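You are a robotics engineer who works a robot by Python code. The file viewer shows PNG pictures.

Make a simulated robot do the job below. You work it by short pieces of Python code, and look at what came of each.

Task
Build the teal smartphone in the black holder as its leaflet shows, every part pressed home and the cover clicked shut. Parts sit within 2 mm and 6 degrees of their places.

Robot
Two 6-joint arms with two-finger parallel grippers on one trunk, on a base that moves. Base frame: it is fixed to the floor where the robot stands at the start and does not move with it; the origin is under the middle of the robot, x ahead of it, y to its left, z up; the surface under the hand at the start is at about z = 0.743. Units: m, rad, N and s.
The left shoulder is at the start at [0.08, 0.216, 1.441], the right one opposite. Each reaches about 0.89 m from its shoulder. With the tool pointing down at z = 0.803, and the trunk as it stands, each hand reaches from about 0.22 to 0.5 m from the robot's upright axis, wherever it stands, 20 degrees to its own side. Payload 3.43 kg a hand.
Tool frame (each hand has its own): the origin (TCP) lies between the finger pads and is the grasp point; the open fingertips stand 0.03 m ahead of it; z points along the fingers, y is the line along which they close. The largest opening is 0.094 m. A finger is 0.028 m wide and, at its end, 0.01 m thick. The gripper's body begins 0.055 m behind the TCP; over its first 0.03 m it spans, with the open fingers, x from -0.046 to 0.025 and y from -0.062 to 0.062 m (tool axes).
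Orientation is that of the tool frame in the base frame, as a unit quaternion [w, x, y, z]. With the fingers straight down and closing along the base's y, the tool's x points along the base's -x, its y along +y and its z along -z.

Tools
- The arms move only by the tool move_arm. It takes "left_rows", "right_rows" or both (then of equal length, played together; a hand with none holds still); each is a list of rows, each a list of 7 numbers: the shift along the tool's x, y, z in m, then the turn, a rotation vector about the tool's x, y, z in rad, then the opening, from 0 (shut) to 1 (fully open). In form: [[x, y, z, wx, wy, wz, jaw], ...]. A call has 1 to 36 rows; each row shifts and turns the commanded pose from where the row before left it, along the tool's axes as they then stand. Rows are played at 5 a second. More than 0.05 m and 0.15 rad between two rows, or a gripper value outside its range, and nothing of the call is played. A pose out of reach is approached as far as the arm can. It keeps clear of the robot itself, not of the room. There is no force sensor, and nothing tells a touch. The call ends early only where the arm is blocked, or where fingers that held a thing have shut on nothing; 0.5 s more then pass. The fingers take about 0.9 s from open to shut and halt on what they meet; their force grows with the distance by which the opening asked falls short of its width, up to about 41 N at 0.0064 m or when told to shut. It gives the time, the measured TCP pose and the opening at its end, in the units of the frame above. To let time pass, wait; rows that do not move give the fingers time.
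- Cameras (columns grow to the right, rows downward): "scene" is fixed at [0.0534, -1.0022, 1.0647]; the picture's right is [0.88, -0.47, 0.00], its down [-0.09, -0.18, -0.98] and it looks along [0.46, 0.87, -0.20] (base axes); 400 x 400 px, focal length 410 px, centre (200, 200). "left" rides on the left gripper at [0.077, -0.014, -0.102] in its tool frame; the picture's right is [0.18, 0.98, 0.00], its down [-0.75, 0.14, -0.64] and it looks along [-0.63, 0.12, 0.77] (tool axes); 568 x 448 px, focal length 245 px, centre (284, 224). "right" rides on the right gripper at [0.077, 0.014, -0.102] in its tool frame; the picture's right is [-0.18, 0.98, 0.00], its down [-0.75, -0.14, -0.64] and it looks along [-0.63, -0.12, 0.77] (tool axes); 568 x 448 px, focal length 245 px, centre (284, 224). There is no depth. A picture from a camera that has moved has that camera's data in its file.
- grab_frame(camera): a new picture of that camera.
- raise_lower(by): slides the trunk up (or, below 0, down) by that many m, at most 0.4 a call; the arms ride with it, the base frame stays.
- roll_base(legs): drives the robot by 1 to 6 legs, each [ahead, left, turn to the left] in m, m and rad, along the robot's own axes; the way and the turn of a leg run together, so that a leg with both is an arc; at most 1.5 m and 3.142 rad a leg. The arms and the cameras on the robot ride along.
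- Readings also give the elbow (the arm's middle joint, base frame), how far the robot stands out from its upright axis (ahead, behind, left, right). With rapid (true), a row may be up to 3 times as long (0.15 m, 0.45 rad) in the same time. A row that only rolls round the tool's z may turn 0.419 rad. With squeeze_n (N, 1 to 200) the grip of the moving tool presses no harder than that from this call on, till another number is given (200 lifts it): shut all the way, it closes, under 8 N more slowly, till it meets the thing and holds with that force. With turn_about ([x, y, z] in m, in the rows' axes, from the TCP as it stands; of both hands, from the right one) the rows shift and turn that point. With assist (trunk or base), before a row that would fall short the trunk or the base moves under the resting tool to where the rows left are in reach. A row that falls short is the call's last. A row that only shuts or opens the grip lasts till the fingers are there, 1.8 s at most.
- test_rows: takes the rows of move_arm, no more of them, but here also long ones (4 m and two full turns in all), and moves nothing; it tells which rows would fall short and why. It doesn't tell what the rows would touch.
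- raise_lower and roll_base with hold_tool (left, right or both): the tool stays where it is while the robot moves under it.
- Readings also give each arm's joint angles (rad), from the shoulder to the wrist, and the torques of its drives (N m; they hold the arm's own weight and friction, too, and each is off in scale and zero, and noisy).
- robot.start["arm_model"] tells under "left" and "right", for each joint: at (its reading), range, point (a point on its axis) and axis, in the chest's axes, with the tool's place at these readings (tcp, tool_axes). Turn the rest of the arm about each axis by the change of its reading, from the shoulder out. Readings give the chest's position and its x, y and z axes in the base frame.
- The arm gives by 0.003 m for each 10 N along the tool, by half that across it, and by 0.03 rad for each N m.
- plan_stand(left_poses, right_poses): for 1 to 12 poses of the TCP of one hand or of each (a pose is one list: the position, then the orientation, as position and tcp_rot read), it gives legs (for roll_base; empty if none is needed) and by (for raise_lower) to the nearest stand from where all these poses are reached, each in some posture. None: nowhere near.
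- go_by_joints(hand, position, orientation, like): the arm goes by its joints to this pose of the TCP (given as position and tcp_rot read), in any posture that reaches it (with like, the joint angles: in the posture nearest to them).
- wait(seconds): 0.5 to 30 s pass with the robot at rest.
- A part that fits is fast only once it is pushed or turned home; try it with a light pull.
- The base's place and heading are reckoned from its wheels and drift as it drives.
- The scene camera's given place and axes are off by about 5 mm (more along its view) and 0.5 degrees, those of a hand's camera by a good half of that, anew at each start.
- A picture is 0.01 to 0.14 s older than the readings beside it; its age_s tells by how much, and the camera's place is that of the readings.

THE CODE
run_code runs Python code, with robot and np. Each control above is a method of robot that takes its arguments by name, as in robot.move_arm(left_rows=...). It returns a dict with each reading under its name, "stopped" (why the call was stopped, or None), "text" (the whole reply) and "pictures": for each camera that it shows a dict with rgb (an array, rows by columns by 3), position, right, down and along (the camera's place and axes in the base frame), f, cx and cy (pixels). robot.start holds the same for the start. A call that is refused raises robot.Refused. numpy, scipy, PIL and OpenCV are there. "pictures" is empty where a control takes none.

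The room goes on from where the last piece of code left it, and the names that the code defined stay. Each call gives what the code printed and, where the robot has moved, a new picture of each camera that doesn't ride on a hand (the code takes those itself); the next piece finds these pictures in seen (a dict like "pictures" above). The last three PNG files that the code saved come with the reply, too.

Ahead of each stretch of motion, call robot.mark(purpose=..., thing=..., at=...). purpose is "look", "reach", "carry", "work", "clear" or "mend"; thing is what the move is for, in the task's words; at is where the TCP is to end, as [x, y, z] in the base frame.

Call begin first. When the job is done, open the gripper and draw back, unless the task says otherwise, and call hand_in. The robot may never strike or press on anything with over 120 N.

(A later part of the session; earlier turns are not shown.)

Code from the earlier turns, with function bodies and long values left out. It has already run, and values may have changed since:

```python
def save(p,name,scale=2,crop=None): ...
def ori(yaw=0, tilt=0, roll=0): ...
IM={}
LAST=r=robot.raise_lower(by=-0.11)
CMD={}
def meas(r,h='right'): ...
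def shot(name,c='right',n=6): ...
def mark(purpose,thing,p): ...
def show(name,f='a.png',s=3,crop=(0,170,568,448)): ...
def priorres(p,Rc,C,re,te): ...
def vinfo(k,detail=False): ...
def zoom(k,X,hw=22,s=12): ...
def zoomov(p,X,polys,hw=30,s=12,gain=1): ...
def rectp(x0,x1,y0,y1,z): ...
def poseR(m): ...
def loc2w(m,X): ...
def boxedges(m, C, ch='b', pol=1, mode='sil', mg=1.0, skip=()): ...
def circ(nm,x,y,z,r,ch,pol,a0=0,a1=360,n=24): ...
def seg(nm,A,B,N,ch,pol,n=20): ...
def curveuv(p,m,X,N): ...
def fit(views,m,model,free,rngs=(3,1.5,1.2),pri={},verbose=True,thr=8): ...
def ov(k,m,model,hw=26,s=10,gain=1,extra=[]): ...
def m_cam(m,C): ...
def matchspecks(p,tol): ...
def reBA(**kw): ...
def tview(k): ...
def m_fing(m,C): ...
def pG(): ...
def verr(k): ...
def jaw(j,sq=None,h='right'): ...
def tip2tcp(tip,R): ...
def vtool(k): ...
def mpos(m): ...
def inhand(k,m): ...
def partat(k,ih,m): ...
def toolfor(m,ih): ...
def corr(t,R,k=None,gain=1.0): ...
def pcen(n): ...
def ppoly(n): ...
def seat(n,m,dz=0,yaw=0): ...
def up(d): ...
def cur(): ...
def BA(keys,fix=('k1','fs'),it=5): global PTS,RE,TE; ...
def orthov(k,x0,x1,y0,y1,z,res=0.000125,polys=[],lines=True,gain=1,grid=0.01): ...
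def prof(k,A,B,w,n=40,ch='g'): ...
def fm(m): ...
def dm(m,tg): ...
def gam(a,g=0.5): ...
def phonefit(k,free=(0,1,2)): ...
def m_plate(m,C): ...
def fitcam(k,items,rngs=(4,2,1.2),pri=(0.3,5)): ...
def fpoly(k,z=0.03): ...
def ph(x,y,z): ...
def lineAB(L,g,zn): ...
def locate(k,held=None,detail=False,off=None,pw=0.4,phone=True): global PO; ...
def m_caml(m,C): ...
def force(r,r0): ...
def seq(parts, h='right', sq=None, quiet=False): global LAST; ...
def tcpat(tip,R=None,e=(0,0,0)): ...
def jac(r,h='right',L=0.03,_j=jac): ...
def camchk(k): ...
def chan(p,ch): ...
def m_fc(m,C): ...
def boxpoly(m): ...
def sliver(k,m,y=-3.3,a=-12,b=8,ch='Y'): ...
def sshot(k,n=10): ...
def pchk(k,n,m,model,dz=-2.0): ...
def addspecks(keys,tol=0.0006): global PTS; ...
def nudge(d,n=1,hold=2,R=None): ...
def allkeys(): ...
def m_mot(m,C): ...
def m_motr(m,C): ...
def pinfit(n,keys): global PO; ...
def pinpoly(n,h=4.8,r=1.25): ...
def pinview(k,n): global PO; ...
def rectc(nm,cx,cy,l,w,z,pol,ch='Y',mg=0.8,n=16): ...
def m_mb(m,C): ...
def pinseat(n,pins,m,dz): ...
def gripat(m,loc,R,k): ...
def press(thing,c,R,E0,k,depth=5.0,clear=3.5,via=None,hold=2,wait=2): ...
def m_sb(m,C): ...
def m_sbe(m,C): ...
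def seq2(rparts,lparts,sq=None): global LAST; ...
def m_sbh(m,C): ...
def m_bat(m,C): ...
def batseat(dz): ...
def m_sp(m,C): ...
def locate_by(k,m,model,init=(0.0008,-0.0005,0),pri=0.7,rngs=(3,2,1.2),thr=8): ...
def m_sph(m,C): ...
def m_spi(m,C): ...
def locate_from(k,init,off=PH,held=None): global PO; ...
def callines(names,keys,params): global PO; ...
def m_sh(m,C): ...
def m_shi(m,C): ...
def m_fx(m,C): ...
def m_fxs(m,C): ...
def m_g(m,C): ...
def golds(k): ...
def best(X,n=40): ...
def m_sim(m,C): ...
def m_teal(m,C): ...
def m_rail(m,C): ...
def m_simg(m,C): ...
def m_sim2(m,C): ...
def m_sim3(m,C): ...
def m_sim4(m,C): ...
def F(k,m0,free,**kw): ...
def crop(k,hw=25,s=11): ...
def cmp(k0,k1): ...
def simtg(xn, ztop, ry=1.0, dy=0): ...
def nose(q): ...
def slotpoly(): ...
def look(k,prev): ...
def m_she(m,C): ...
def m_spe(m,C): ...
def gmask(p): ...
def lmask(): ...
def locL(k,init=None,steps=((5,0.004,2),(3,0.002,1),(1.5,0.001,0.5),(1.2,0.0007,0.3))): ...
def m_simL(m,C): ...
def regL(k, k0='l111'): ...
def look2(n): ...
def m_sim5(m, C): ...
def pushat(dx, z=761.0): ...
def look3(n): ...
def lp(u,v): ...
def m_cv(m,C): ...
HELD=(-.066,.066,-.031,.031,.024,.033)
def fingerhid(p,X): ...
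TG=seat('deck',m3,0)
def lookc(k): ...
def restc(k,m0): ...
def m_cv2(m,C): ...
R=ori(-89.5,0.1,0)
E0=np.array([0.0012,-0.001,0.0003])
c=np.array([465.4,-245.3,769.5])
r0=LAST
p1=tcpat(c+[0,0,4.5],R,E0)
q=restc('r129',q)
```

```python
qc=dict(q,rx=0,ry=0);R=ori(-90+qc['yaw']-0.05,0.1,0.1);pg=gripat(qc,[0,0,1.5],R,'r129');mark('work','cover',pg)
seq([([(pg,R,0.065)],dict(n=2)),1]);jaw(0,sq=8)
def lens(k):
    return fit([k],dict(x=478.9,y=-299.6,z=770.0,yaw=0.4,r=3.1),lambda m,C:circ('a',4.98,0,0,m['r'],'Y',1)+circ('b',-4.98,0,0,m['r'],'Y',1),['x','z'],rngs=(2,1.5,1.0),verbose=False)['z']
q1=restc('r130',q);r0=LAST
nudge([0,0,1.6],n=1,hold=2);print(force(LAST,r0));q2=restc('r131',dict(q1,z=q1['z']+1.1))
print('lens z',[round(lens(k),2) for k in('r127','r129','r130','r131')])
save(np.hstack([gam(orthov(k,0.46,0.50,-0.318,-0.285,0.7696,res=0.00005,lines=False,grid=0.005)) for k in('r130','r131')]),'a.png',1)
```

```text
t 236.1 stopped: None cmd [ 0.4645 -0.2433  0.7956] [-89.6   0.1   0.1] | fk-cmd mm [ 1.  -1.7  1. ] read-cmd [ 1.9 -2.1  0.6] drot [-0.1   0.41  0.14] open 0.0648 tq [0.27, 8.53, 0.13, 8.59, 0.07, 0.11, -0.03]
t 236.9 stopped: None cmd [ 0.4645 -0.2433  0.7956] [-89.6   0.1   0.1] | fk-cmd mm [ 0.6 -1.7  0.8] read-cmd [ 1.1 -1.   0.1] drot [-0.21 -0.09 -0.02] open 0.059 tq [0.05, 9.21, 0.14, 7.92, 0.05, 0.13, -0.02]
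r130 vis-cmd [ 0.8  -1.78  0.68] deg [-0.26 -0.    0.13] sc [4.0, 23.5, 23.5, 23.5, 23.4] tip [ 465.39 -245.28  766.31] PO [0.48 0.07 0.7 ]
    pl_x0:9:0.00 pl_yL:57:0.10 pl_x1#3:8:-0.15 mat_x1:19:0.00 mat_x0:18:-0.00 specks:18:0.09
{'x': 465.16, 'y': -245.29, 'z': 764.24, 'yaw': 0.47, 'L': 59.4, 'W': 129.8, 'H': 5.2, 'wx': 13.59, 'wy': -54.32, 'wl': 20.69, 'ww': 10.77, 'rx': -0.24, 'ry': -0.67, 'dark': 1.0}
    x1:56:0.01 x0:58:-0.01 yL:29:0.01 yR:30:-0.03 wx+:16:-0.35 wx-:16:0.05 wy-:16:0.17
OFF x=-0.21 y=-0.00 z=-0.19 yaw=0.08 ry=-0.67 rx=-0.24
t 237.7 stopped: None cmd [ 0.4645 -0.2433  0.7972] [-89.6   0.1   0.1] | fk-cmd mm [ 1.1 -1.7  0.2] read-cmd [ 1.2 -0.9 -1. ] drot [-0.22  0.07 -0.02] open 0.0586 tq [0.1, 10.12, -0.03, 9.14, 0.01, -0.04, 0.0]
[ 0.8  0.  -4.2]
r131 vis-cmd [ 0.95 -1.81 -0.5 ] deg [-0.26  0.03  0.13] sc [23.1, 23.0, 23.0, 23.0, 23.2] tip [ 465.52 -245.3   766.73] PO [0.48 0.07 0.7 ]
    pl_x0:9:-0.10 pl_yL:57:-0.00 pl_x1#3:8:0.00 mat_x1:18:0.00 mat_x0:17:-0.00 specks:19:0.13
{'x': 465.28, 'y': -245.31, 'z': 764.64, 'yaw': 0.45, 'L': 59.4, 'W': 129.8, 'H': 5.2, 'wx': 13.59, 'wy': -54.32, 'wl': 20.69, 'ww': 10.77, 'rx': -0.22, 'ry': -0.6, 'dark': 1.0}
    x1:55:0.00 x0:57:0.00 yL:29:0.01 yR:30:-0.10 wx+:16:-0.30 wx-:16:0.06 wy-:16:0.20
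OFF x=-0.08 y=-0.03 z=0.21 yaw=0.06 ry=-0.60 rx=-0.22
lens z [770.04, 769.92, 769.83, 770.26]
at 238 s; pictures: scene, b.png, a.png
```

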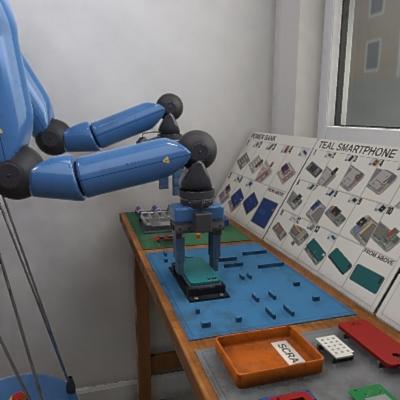

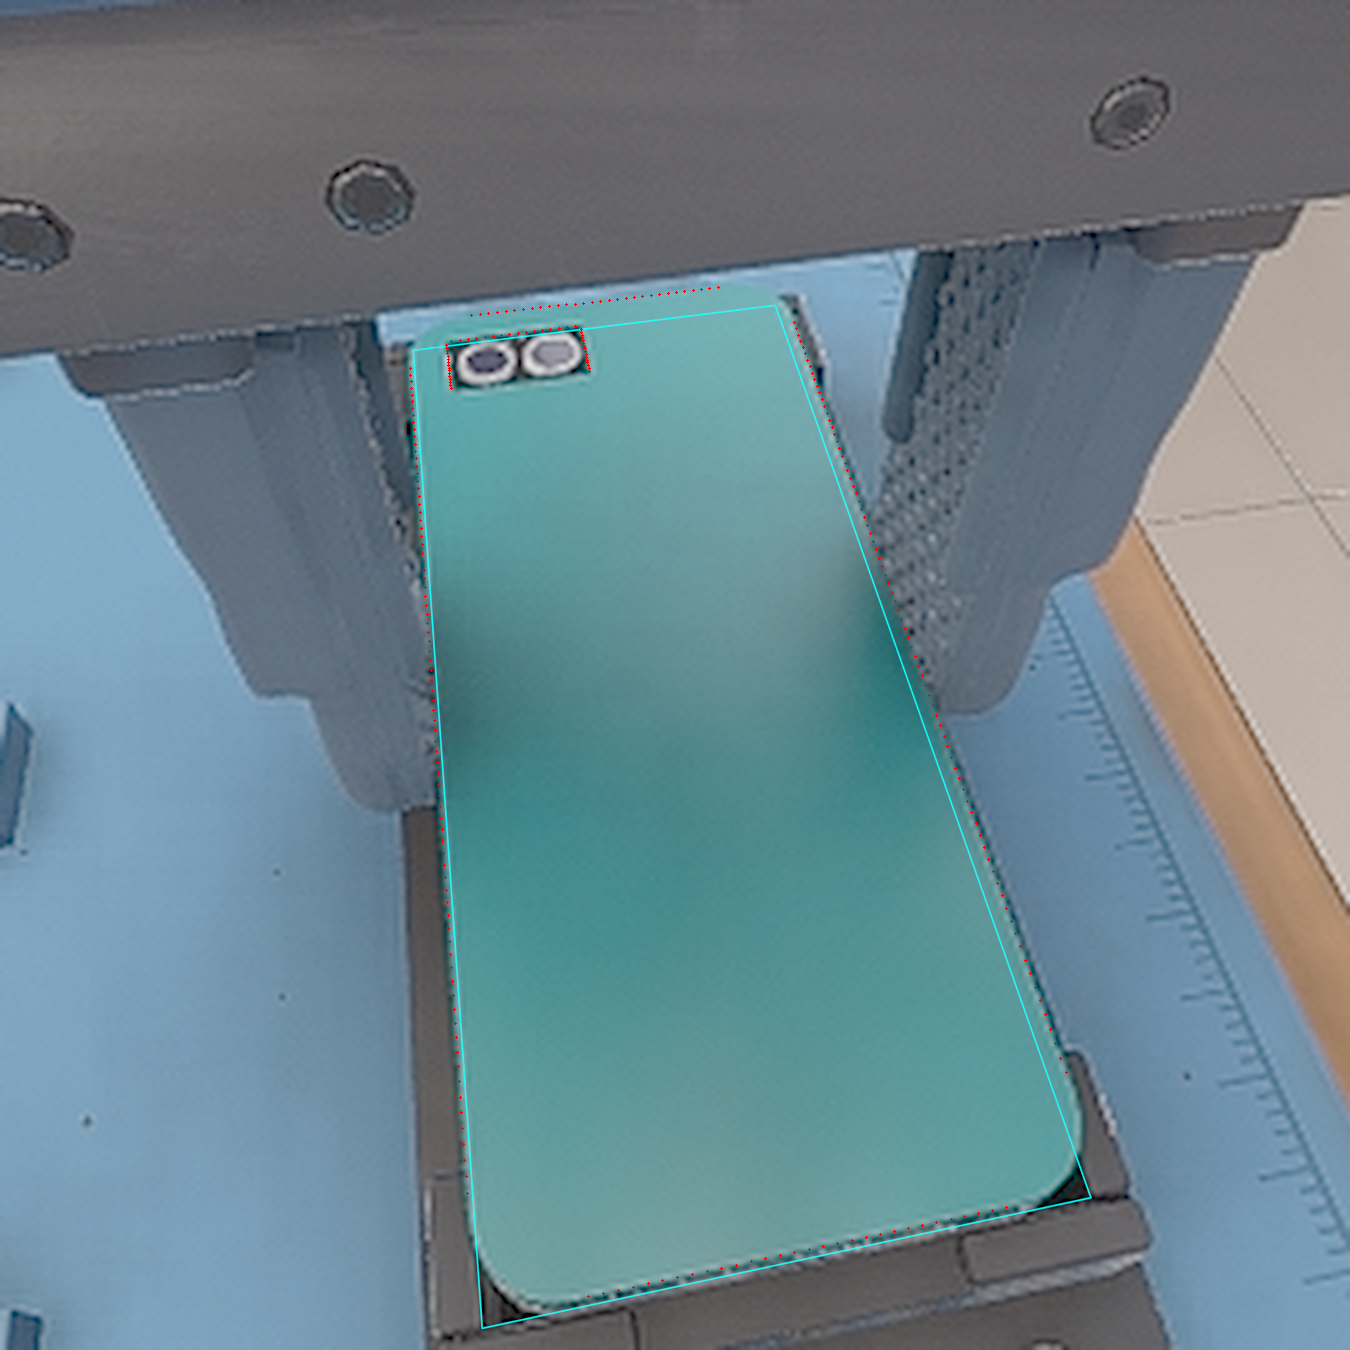

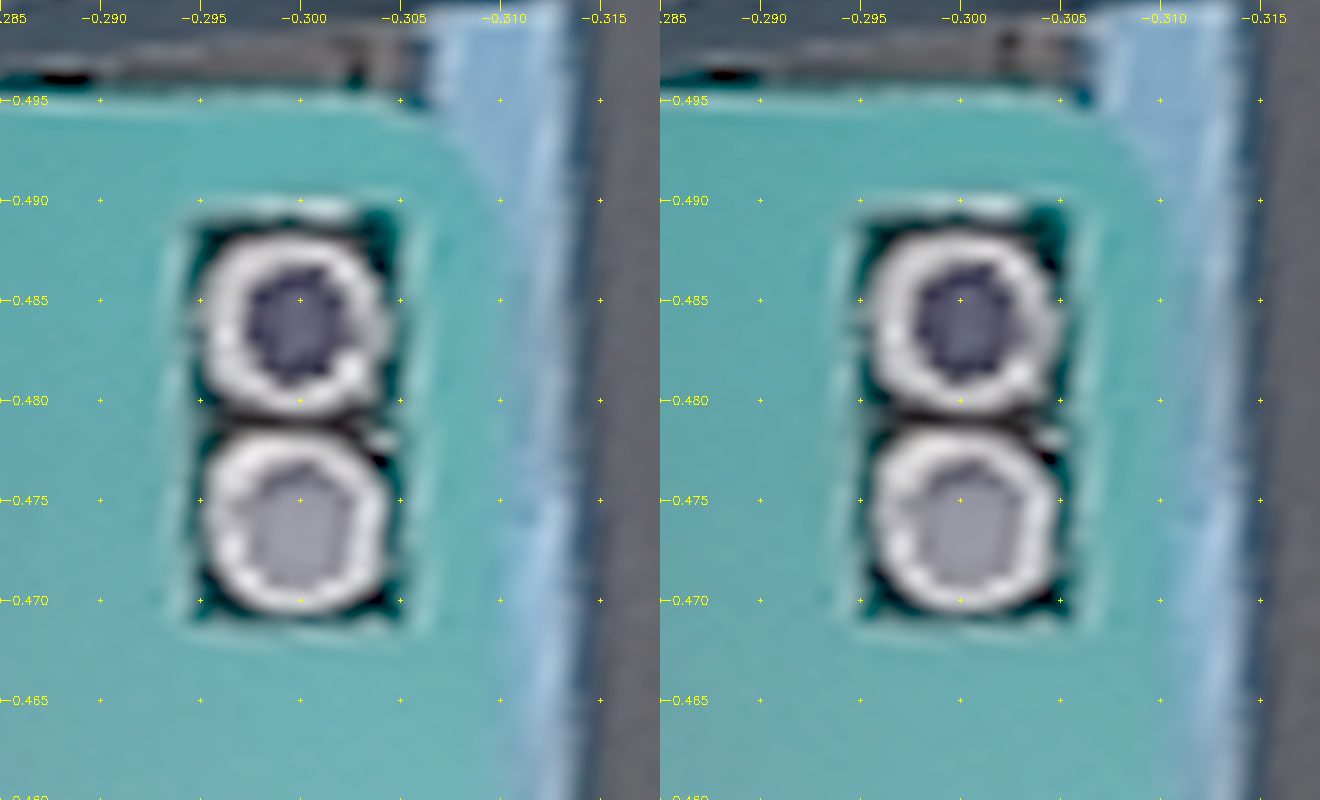

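```python
c0=cur();pe=np.array([0.43,-0.27,0.885]);mark('clear','cover',pe)
seq([([(c0-up(0.0018),None,None)],dict(n=1)),1,([(None,None,0.072)],dict(n=1)),([(c0+up(0.018),None,None)],dict(n=2)),([(pe,ori(-40),0.094)],dict(v=0.02)),1],sq=20);LASTERR=E0.copy()
shot('r132');IM['r132']['held']=None;locate('r132',detail=True,phone=False)
qf=fit(['r132'],dict(q1,dark=1),m_cv2,['x','y','z','yaw','rx','ry'],thr=3,rngs=(2,1.5,1.2),pri=dict(ry=0.5));print(dm(qf,TG))
show('r132');save(gam(zoom('r132',np.array([0.455,-0.245,0.765]),85,7)),'b.png',1)
sp=robot.grab_frame(camera='scene')['pictures']['scene']['rgb'];save(np.hstack([IM['s0']['rgb'][130:,100:],sp[130:,100:]]),'c.png',3)
```

```text
t 240.9 stopped: None cmd [ 0.43  -0.27   0.885] [-40.  -0.   0.] | fk-cmd mm [  8.5   5.5 -18.7] read-cmd [  9.1   4.9 -19.9] drot [  0.17  -0.28 -12.57] open 0.09 tq [-0.28, 8.89, 0.11, 7.81, -0.1, -0.06, 0.05]
r132 vis-cmd [0.25 3.65 2.86] deg [ 0.43 -0.1   0.01] sc [6.0, 7.3, 6.3, 2.7, 2.2] tip [ 430.31 -266.12  857.86] PO [0.48 0.07 0.7 ]
    pl_x0:29:0.10 pl_yL:16:0.10 pl_yR:37:-0.10 pl_x1#2:3:0.20 mat_x1:3:0.00 mat_x0:9:0.60 mat_yR:4:-0.10 specks:1:0.06
{'x': 463.38, 'y': -246.43, 'z': 767.28, 'yaw': 1.89, 'L': 59.4, 'W': 129.8, 'H': 5.2, 'wx': 13.59, 'wy': -54.32, 'wl': 20.69, 'ww': 10.77, 'rx': 4.7, 'ry': -0.64, 'dark': 1.0}
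    x1:18:0.14 x0:16:-0.12 yL:3:0.05 wx+:9:-0.26 wy-:10:0.11
OFF x=-1.98 y=-1.14 z=2.86 yaw=1.49 ry=-0.64 rx=4.70
at 241 s; pictures: scene, a.png, b.png, c.png
```

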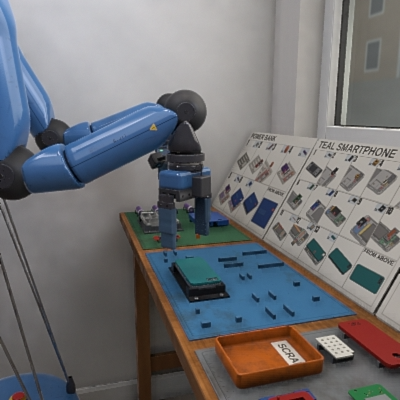

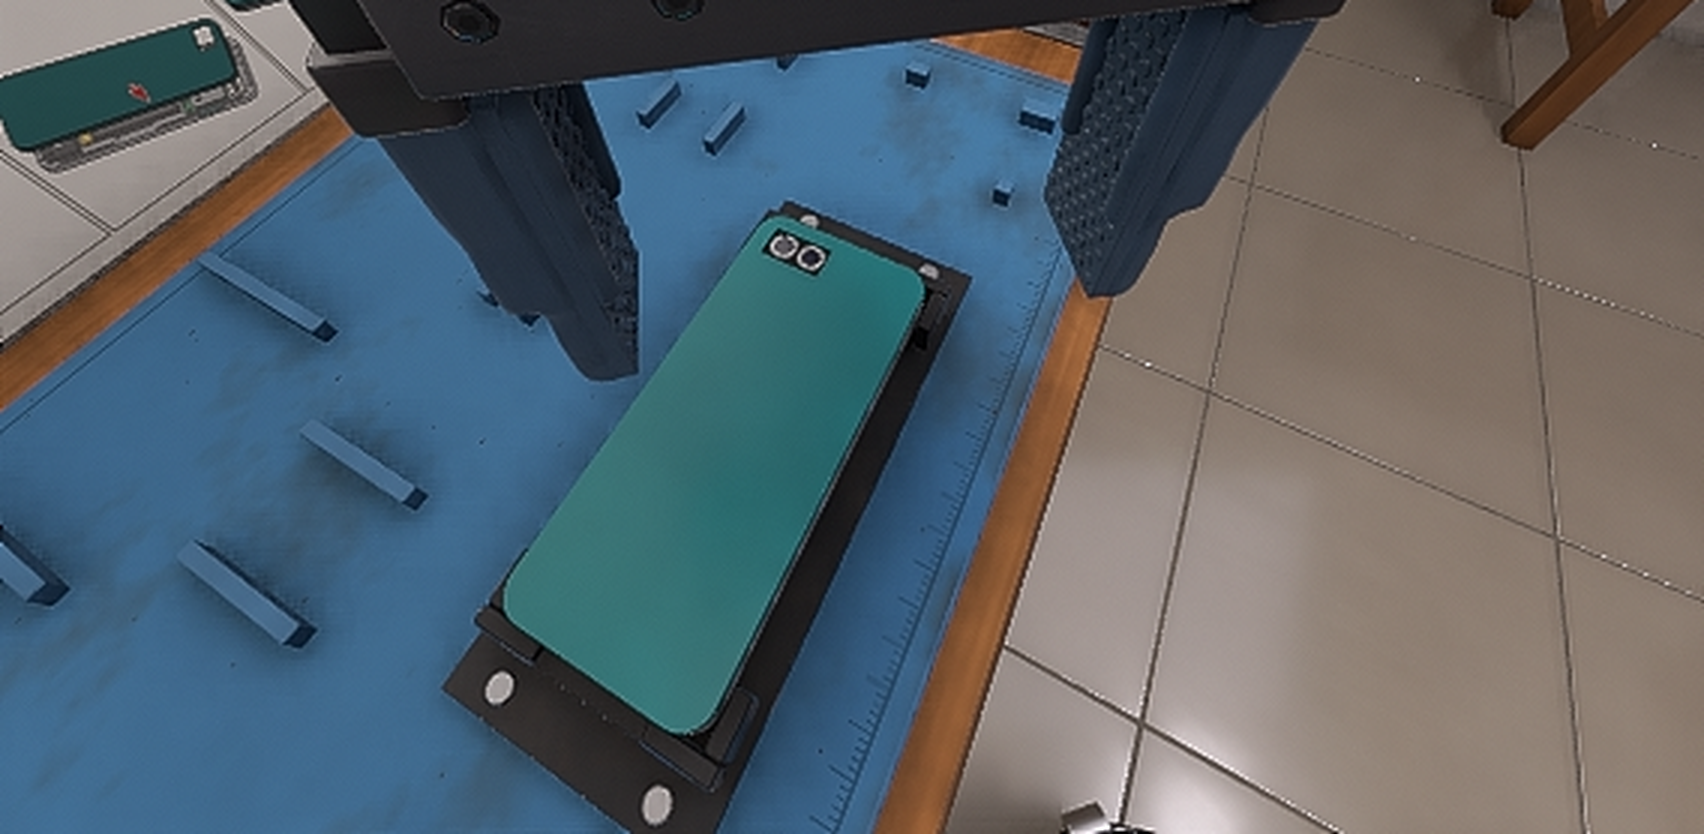

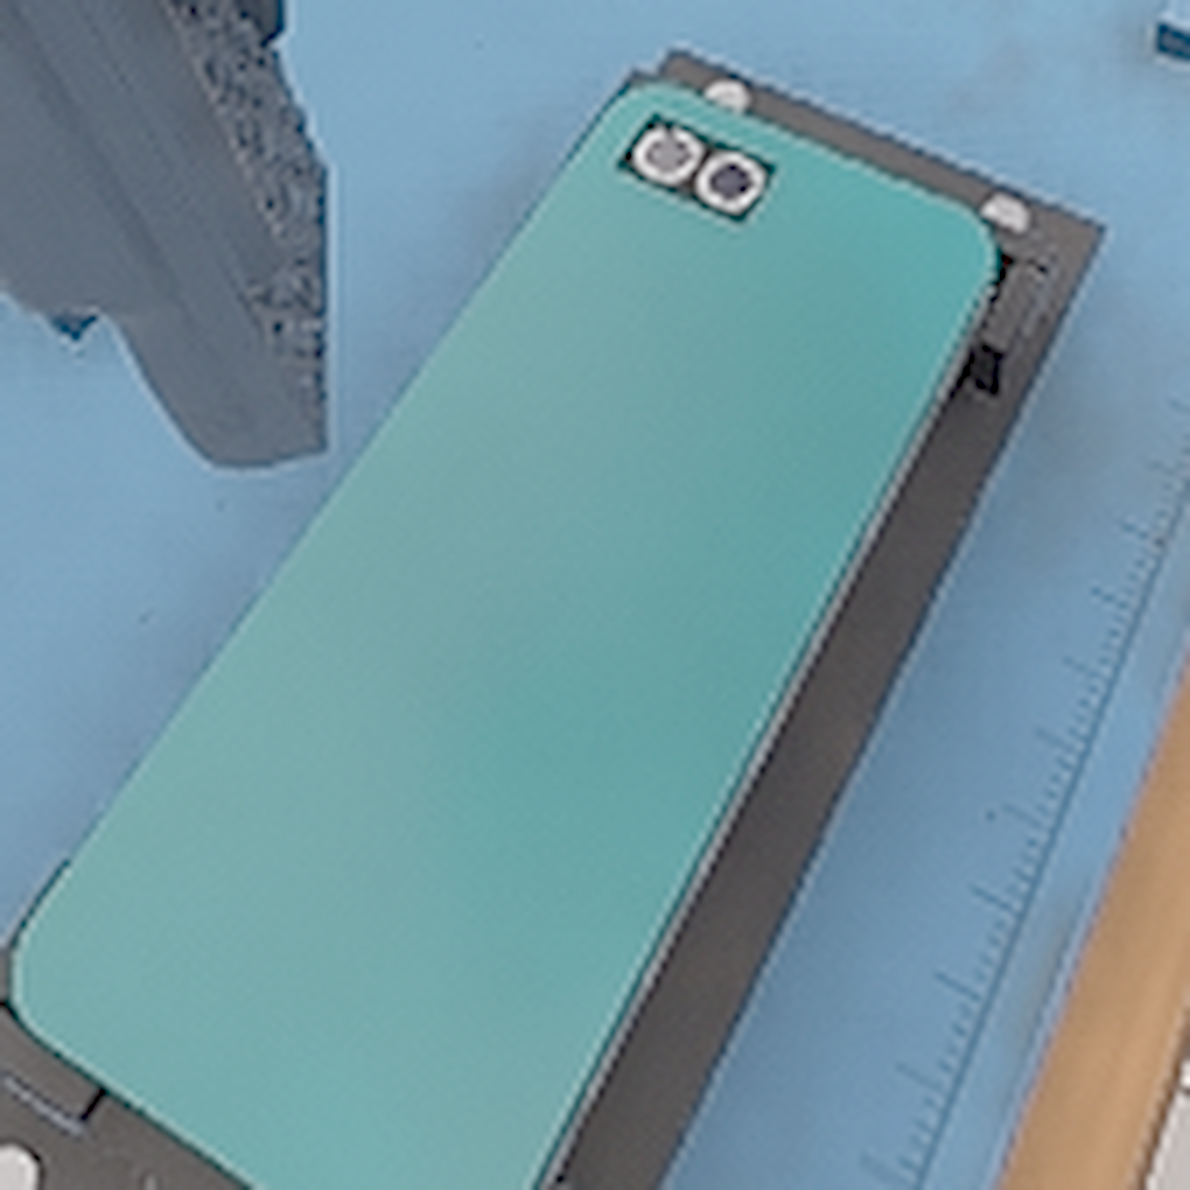

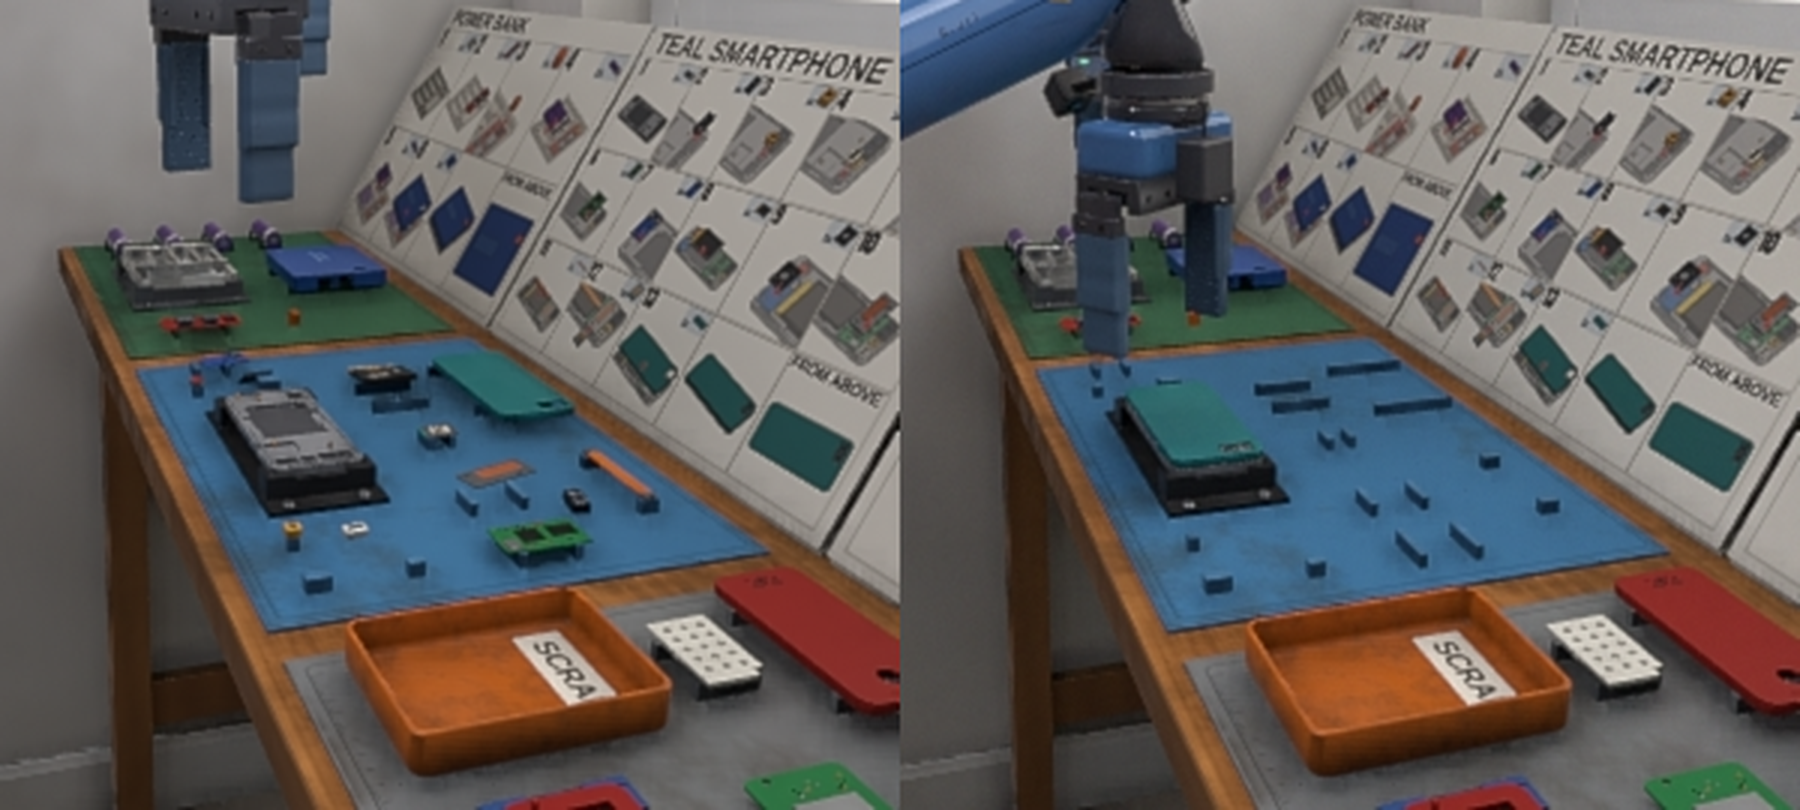

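```python
print(LAST['text'][:700])
t,Rm=meas(LAST);CMD['right']=dict(p=t-E0,R=Rm,j=0.09);LASTERR=E0.copy()
shot('r133');IM['r133']['held']=None;locate('r133',detail=True,phone=False)
qf=fit(['r133'],dict(q1,dark=0,L=59.1,rx=0,ry=0),lambda m,C:[(nm,X,N,'gb' if nm=='x1' else 'G',pol) for nm,X,N,ch,pol in m_cv(m,C)],['x','y','z','yaw','rx','ry'],thr=3,rngs=(2,1.5,1.2),pri=dict(ry=0.5));print(dm(qf,TG))
save(gam(orthov('r133',0.42,0.51,-0.335,-0.155,0.7696,res=0.000125,lines=False,polys=[(loc2w(TG,rectp(-29.6,29.6,-65,65,5.2)),(255,0,0))])),'a.png',1)
```

```text
t: 240.9
left_position: [0.5213, 0.0459, 0.8783]
left_tcp_rot: [0.001, 0.014, 1.0, 0.001]
left_opening: 0.094
left_joint angles: [-0.368, 0.361, 0.0, 1.578, -0.002, -1.939, 0.339]
left_joint torques: [1.43, 13.04, 0.2, 6.93, 0.11, -0.11, -0.01]
left_elbow: [0.2317, 0.1587, 1.0025]
right_position: [0.3762, -0.3486, 0.8651]
right_tcp_rot: [0.002, 0.532, 0.847, 0.002]
right_opening: 0.09
right_joint angles: [0.422, -0.044, 0.0, 2.063, 0.003, -2.014, 0.696]
right_joint torques: [-0.28, 8.89, 0.11, 7.81, -0.1, -0.06, 0.05]
right_elbow: [0.1001, -0.2237, 0.9661]
right hand out of reach, approached as far as the arm can: row 12 (row 12: joint 5 at its end (1 is at the shoulder); short by 0.007 m an
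r133 vis-cmd [ 1.65 -1.26  0.07] deg [-0.01 -0.02 -0.1 ] sc [13.2, 13.2, 13.2, 13.2, 13.2] tip [ 439.16 -264.71  836.08] PO [0.48 0.07 0.7 ]
    pl_x0:115:-0.00 pl_yL:68:-0.05 pl_yR:86:0.00 pl_x1#3:9:-0.10 mat_x1:27:-0.00 mat_x0:41:-0.00 specks:6:0.16
{'x': 465.09, 'y': -245.21, 'z': 765.36, 'yaw': 0.42, 'L': 59.1, 'W': 129.8, 'H': 5.2, 'wx': 13.59, 'wy': -54.32, 'wl': 20.69, 'ww': 10.77, 'rx': 0.36, 'ry': 0.73, 'dark': 0.0}
    x1:80:0.00 x0:77:-0.00 yL:30:0.01 yR:29:-0.01 wx+:16:-0.10 wy+:16:-0.01 wx-:16:0.27 wy-:16:0.08
OFF x=-0.27 y=0.08 z=0.93 yaw=0.03 ry=0.73 rx=0.36
at 241 s; pictures: a.png
```

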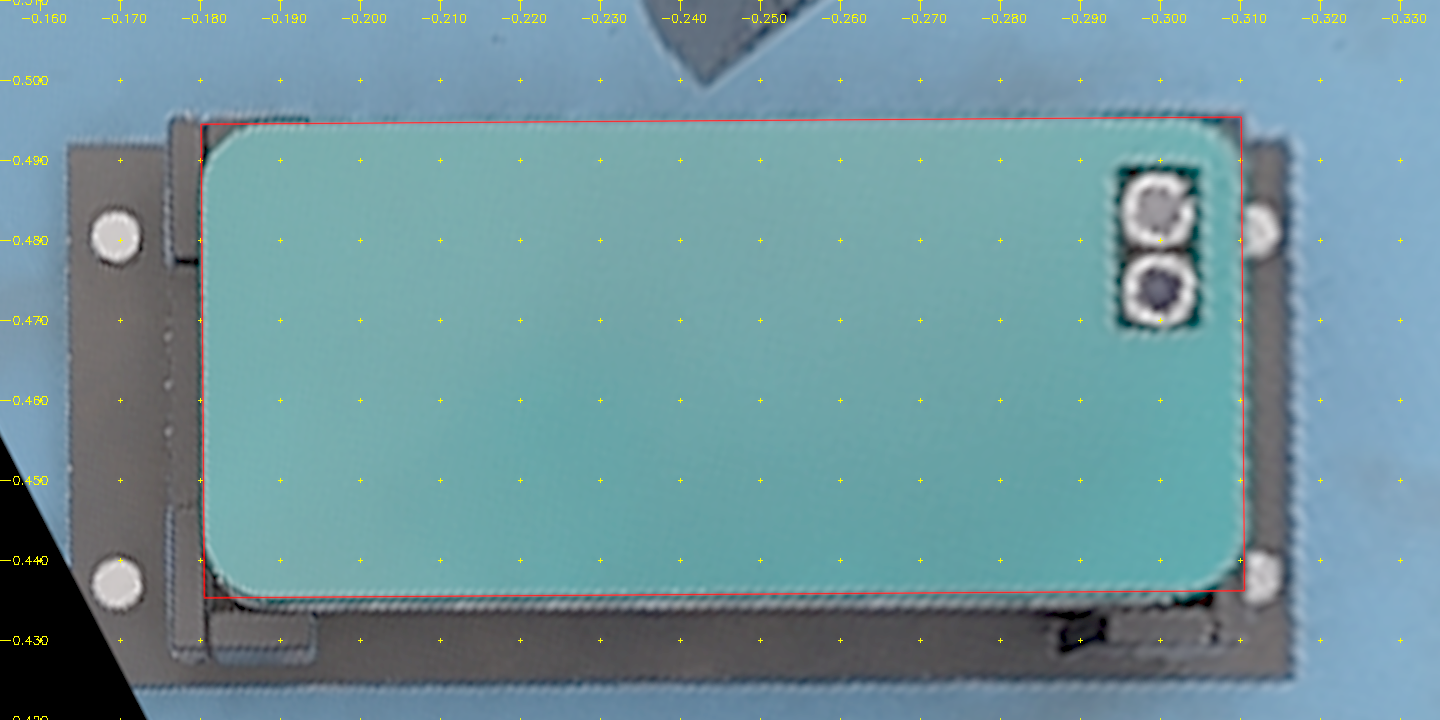

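```python
for k in('r127','r129','r130','r131','r133'):
    C=IM[k]['position']*1e3
    a=fit([k],dict(x=478.9,y=-299.7,z=769.95,yaw=0.4,r=3.0),lambda m,C:circ('a',4.98,0,0,m['r'],'Y',1)+circ('b',-4.98,0,0,m['r'],'Y',1),['x','y','r'],rngs=(1.5,1.0),verbose=False)
    w=fit([k],dict(x=479.1,y=-299.8 if k!='r127' else -300.7,z=769.6,yaw=0.4,l=20.7,w=10.8),lambda m,C:rectc('w',0,0,m['l'],m['w'],0,1,ch='G'),['x','y','l','w'],rngs=(1.5,1.0),verbose=False)
    s=(C[1]+299.7)/(C[2]-769.6)
    print(k,'lens',round(a['x'],2),round(a['y'],2),'window',round(w['x'],2),round(w['y'],2),round(w['l'],2),round(w['w'],2),'dy',round(w['y']-a['y'],2),'as height',round(-(w['y']-a['y'])/s,2))
q=fit(['r133'],dict(q1,dark=0,z=764.43,rx=0,ry=0),lambda m,C:[(nm,X,N,'gb' if nm=='x1' else 'G',pol) for nm,X,N,ch,pol in m_cv(m,C)][:4],['x','y','yaw','L','W'],thr=3,rngs=(2,1.5,1.2));print(dm(q,TG))
q=fit(['r133'],dict(q,L=59.1,W=129.8),lambda m,C:[(nm,X,N,'gb' if nm=='x1' else 'gr',pol) for nm,X,N,ch,pol in m_cv(m,C)][:4],['x','y','yaw','L','W'],thr=3,rngs=(2,1.5,1.2));print(dm(q,TG))
```

```text
r127 lens 478.87 -299.7 window 479.47 -300.96 20.74 11.03 dy -1.26 as height 1.23
r129 lens 478.82 -299.57 window 479.14 -299.88 20.66 10.96 dy -0.31 as height 0.33
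r130 lens 478.76 -299.48 window 479.0 -299.83 20.48 10.91 dy -0.35 as height 0.34
r131 lens 478.88 -299.91 window 479.11 -300.27 20.57 10.98 dy -0.36 as height 0.35
r133 lens 478.65 -299.58 window 479.11 -299.73 20.72 10.88 dy -0.15 as height 0.29
{'x': 464.52, 'y': -245.38, 'z': 764.43, 'yaw': 0.31, 'L': 60.91, 'W': 130.23, 'H': 5.2, 'wx': 13.59, 'wy': -54.32, 'wl': 20.69, 'ww': 10.77, 'rx': 0.0, 'ry': 0.0, 'dark': 0.0}
    x1:80:-0.00 x0:57:0.01 yL:30:-0.01 yR:29:-0.00
OFF x=-0.84 y=-0.09 z=0.00 yaw=-0.08 ry=0.00 rx=0.00
{'x': 465.17, 'y': -245.34, 'z': 764.43, 'yaw': 0.42, 'L': 59.65, 'W': 130.35, 'H': 5.2, 'wx': 13.59, 'wy': -54.32, 'wl': 20.69, 'ww': 10.77, 'rx': 0.0, 'ry': 0.0, 'dark': 0.0}
    x1:80:0.01 x0:80:-0.00 yL:30:-0.00 yR:30:-0.00
OFF x=-0.19 y=-0.06 z=0.00 yaw=0.03 ry=0.00 rx=0.00
at 241 s; pictures: none, as the robot has not moved
```

Request:
hand_in()

```text
Handed in.
```

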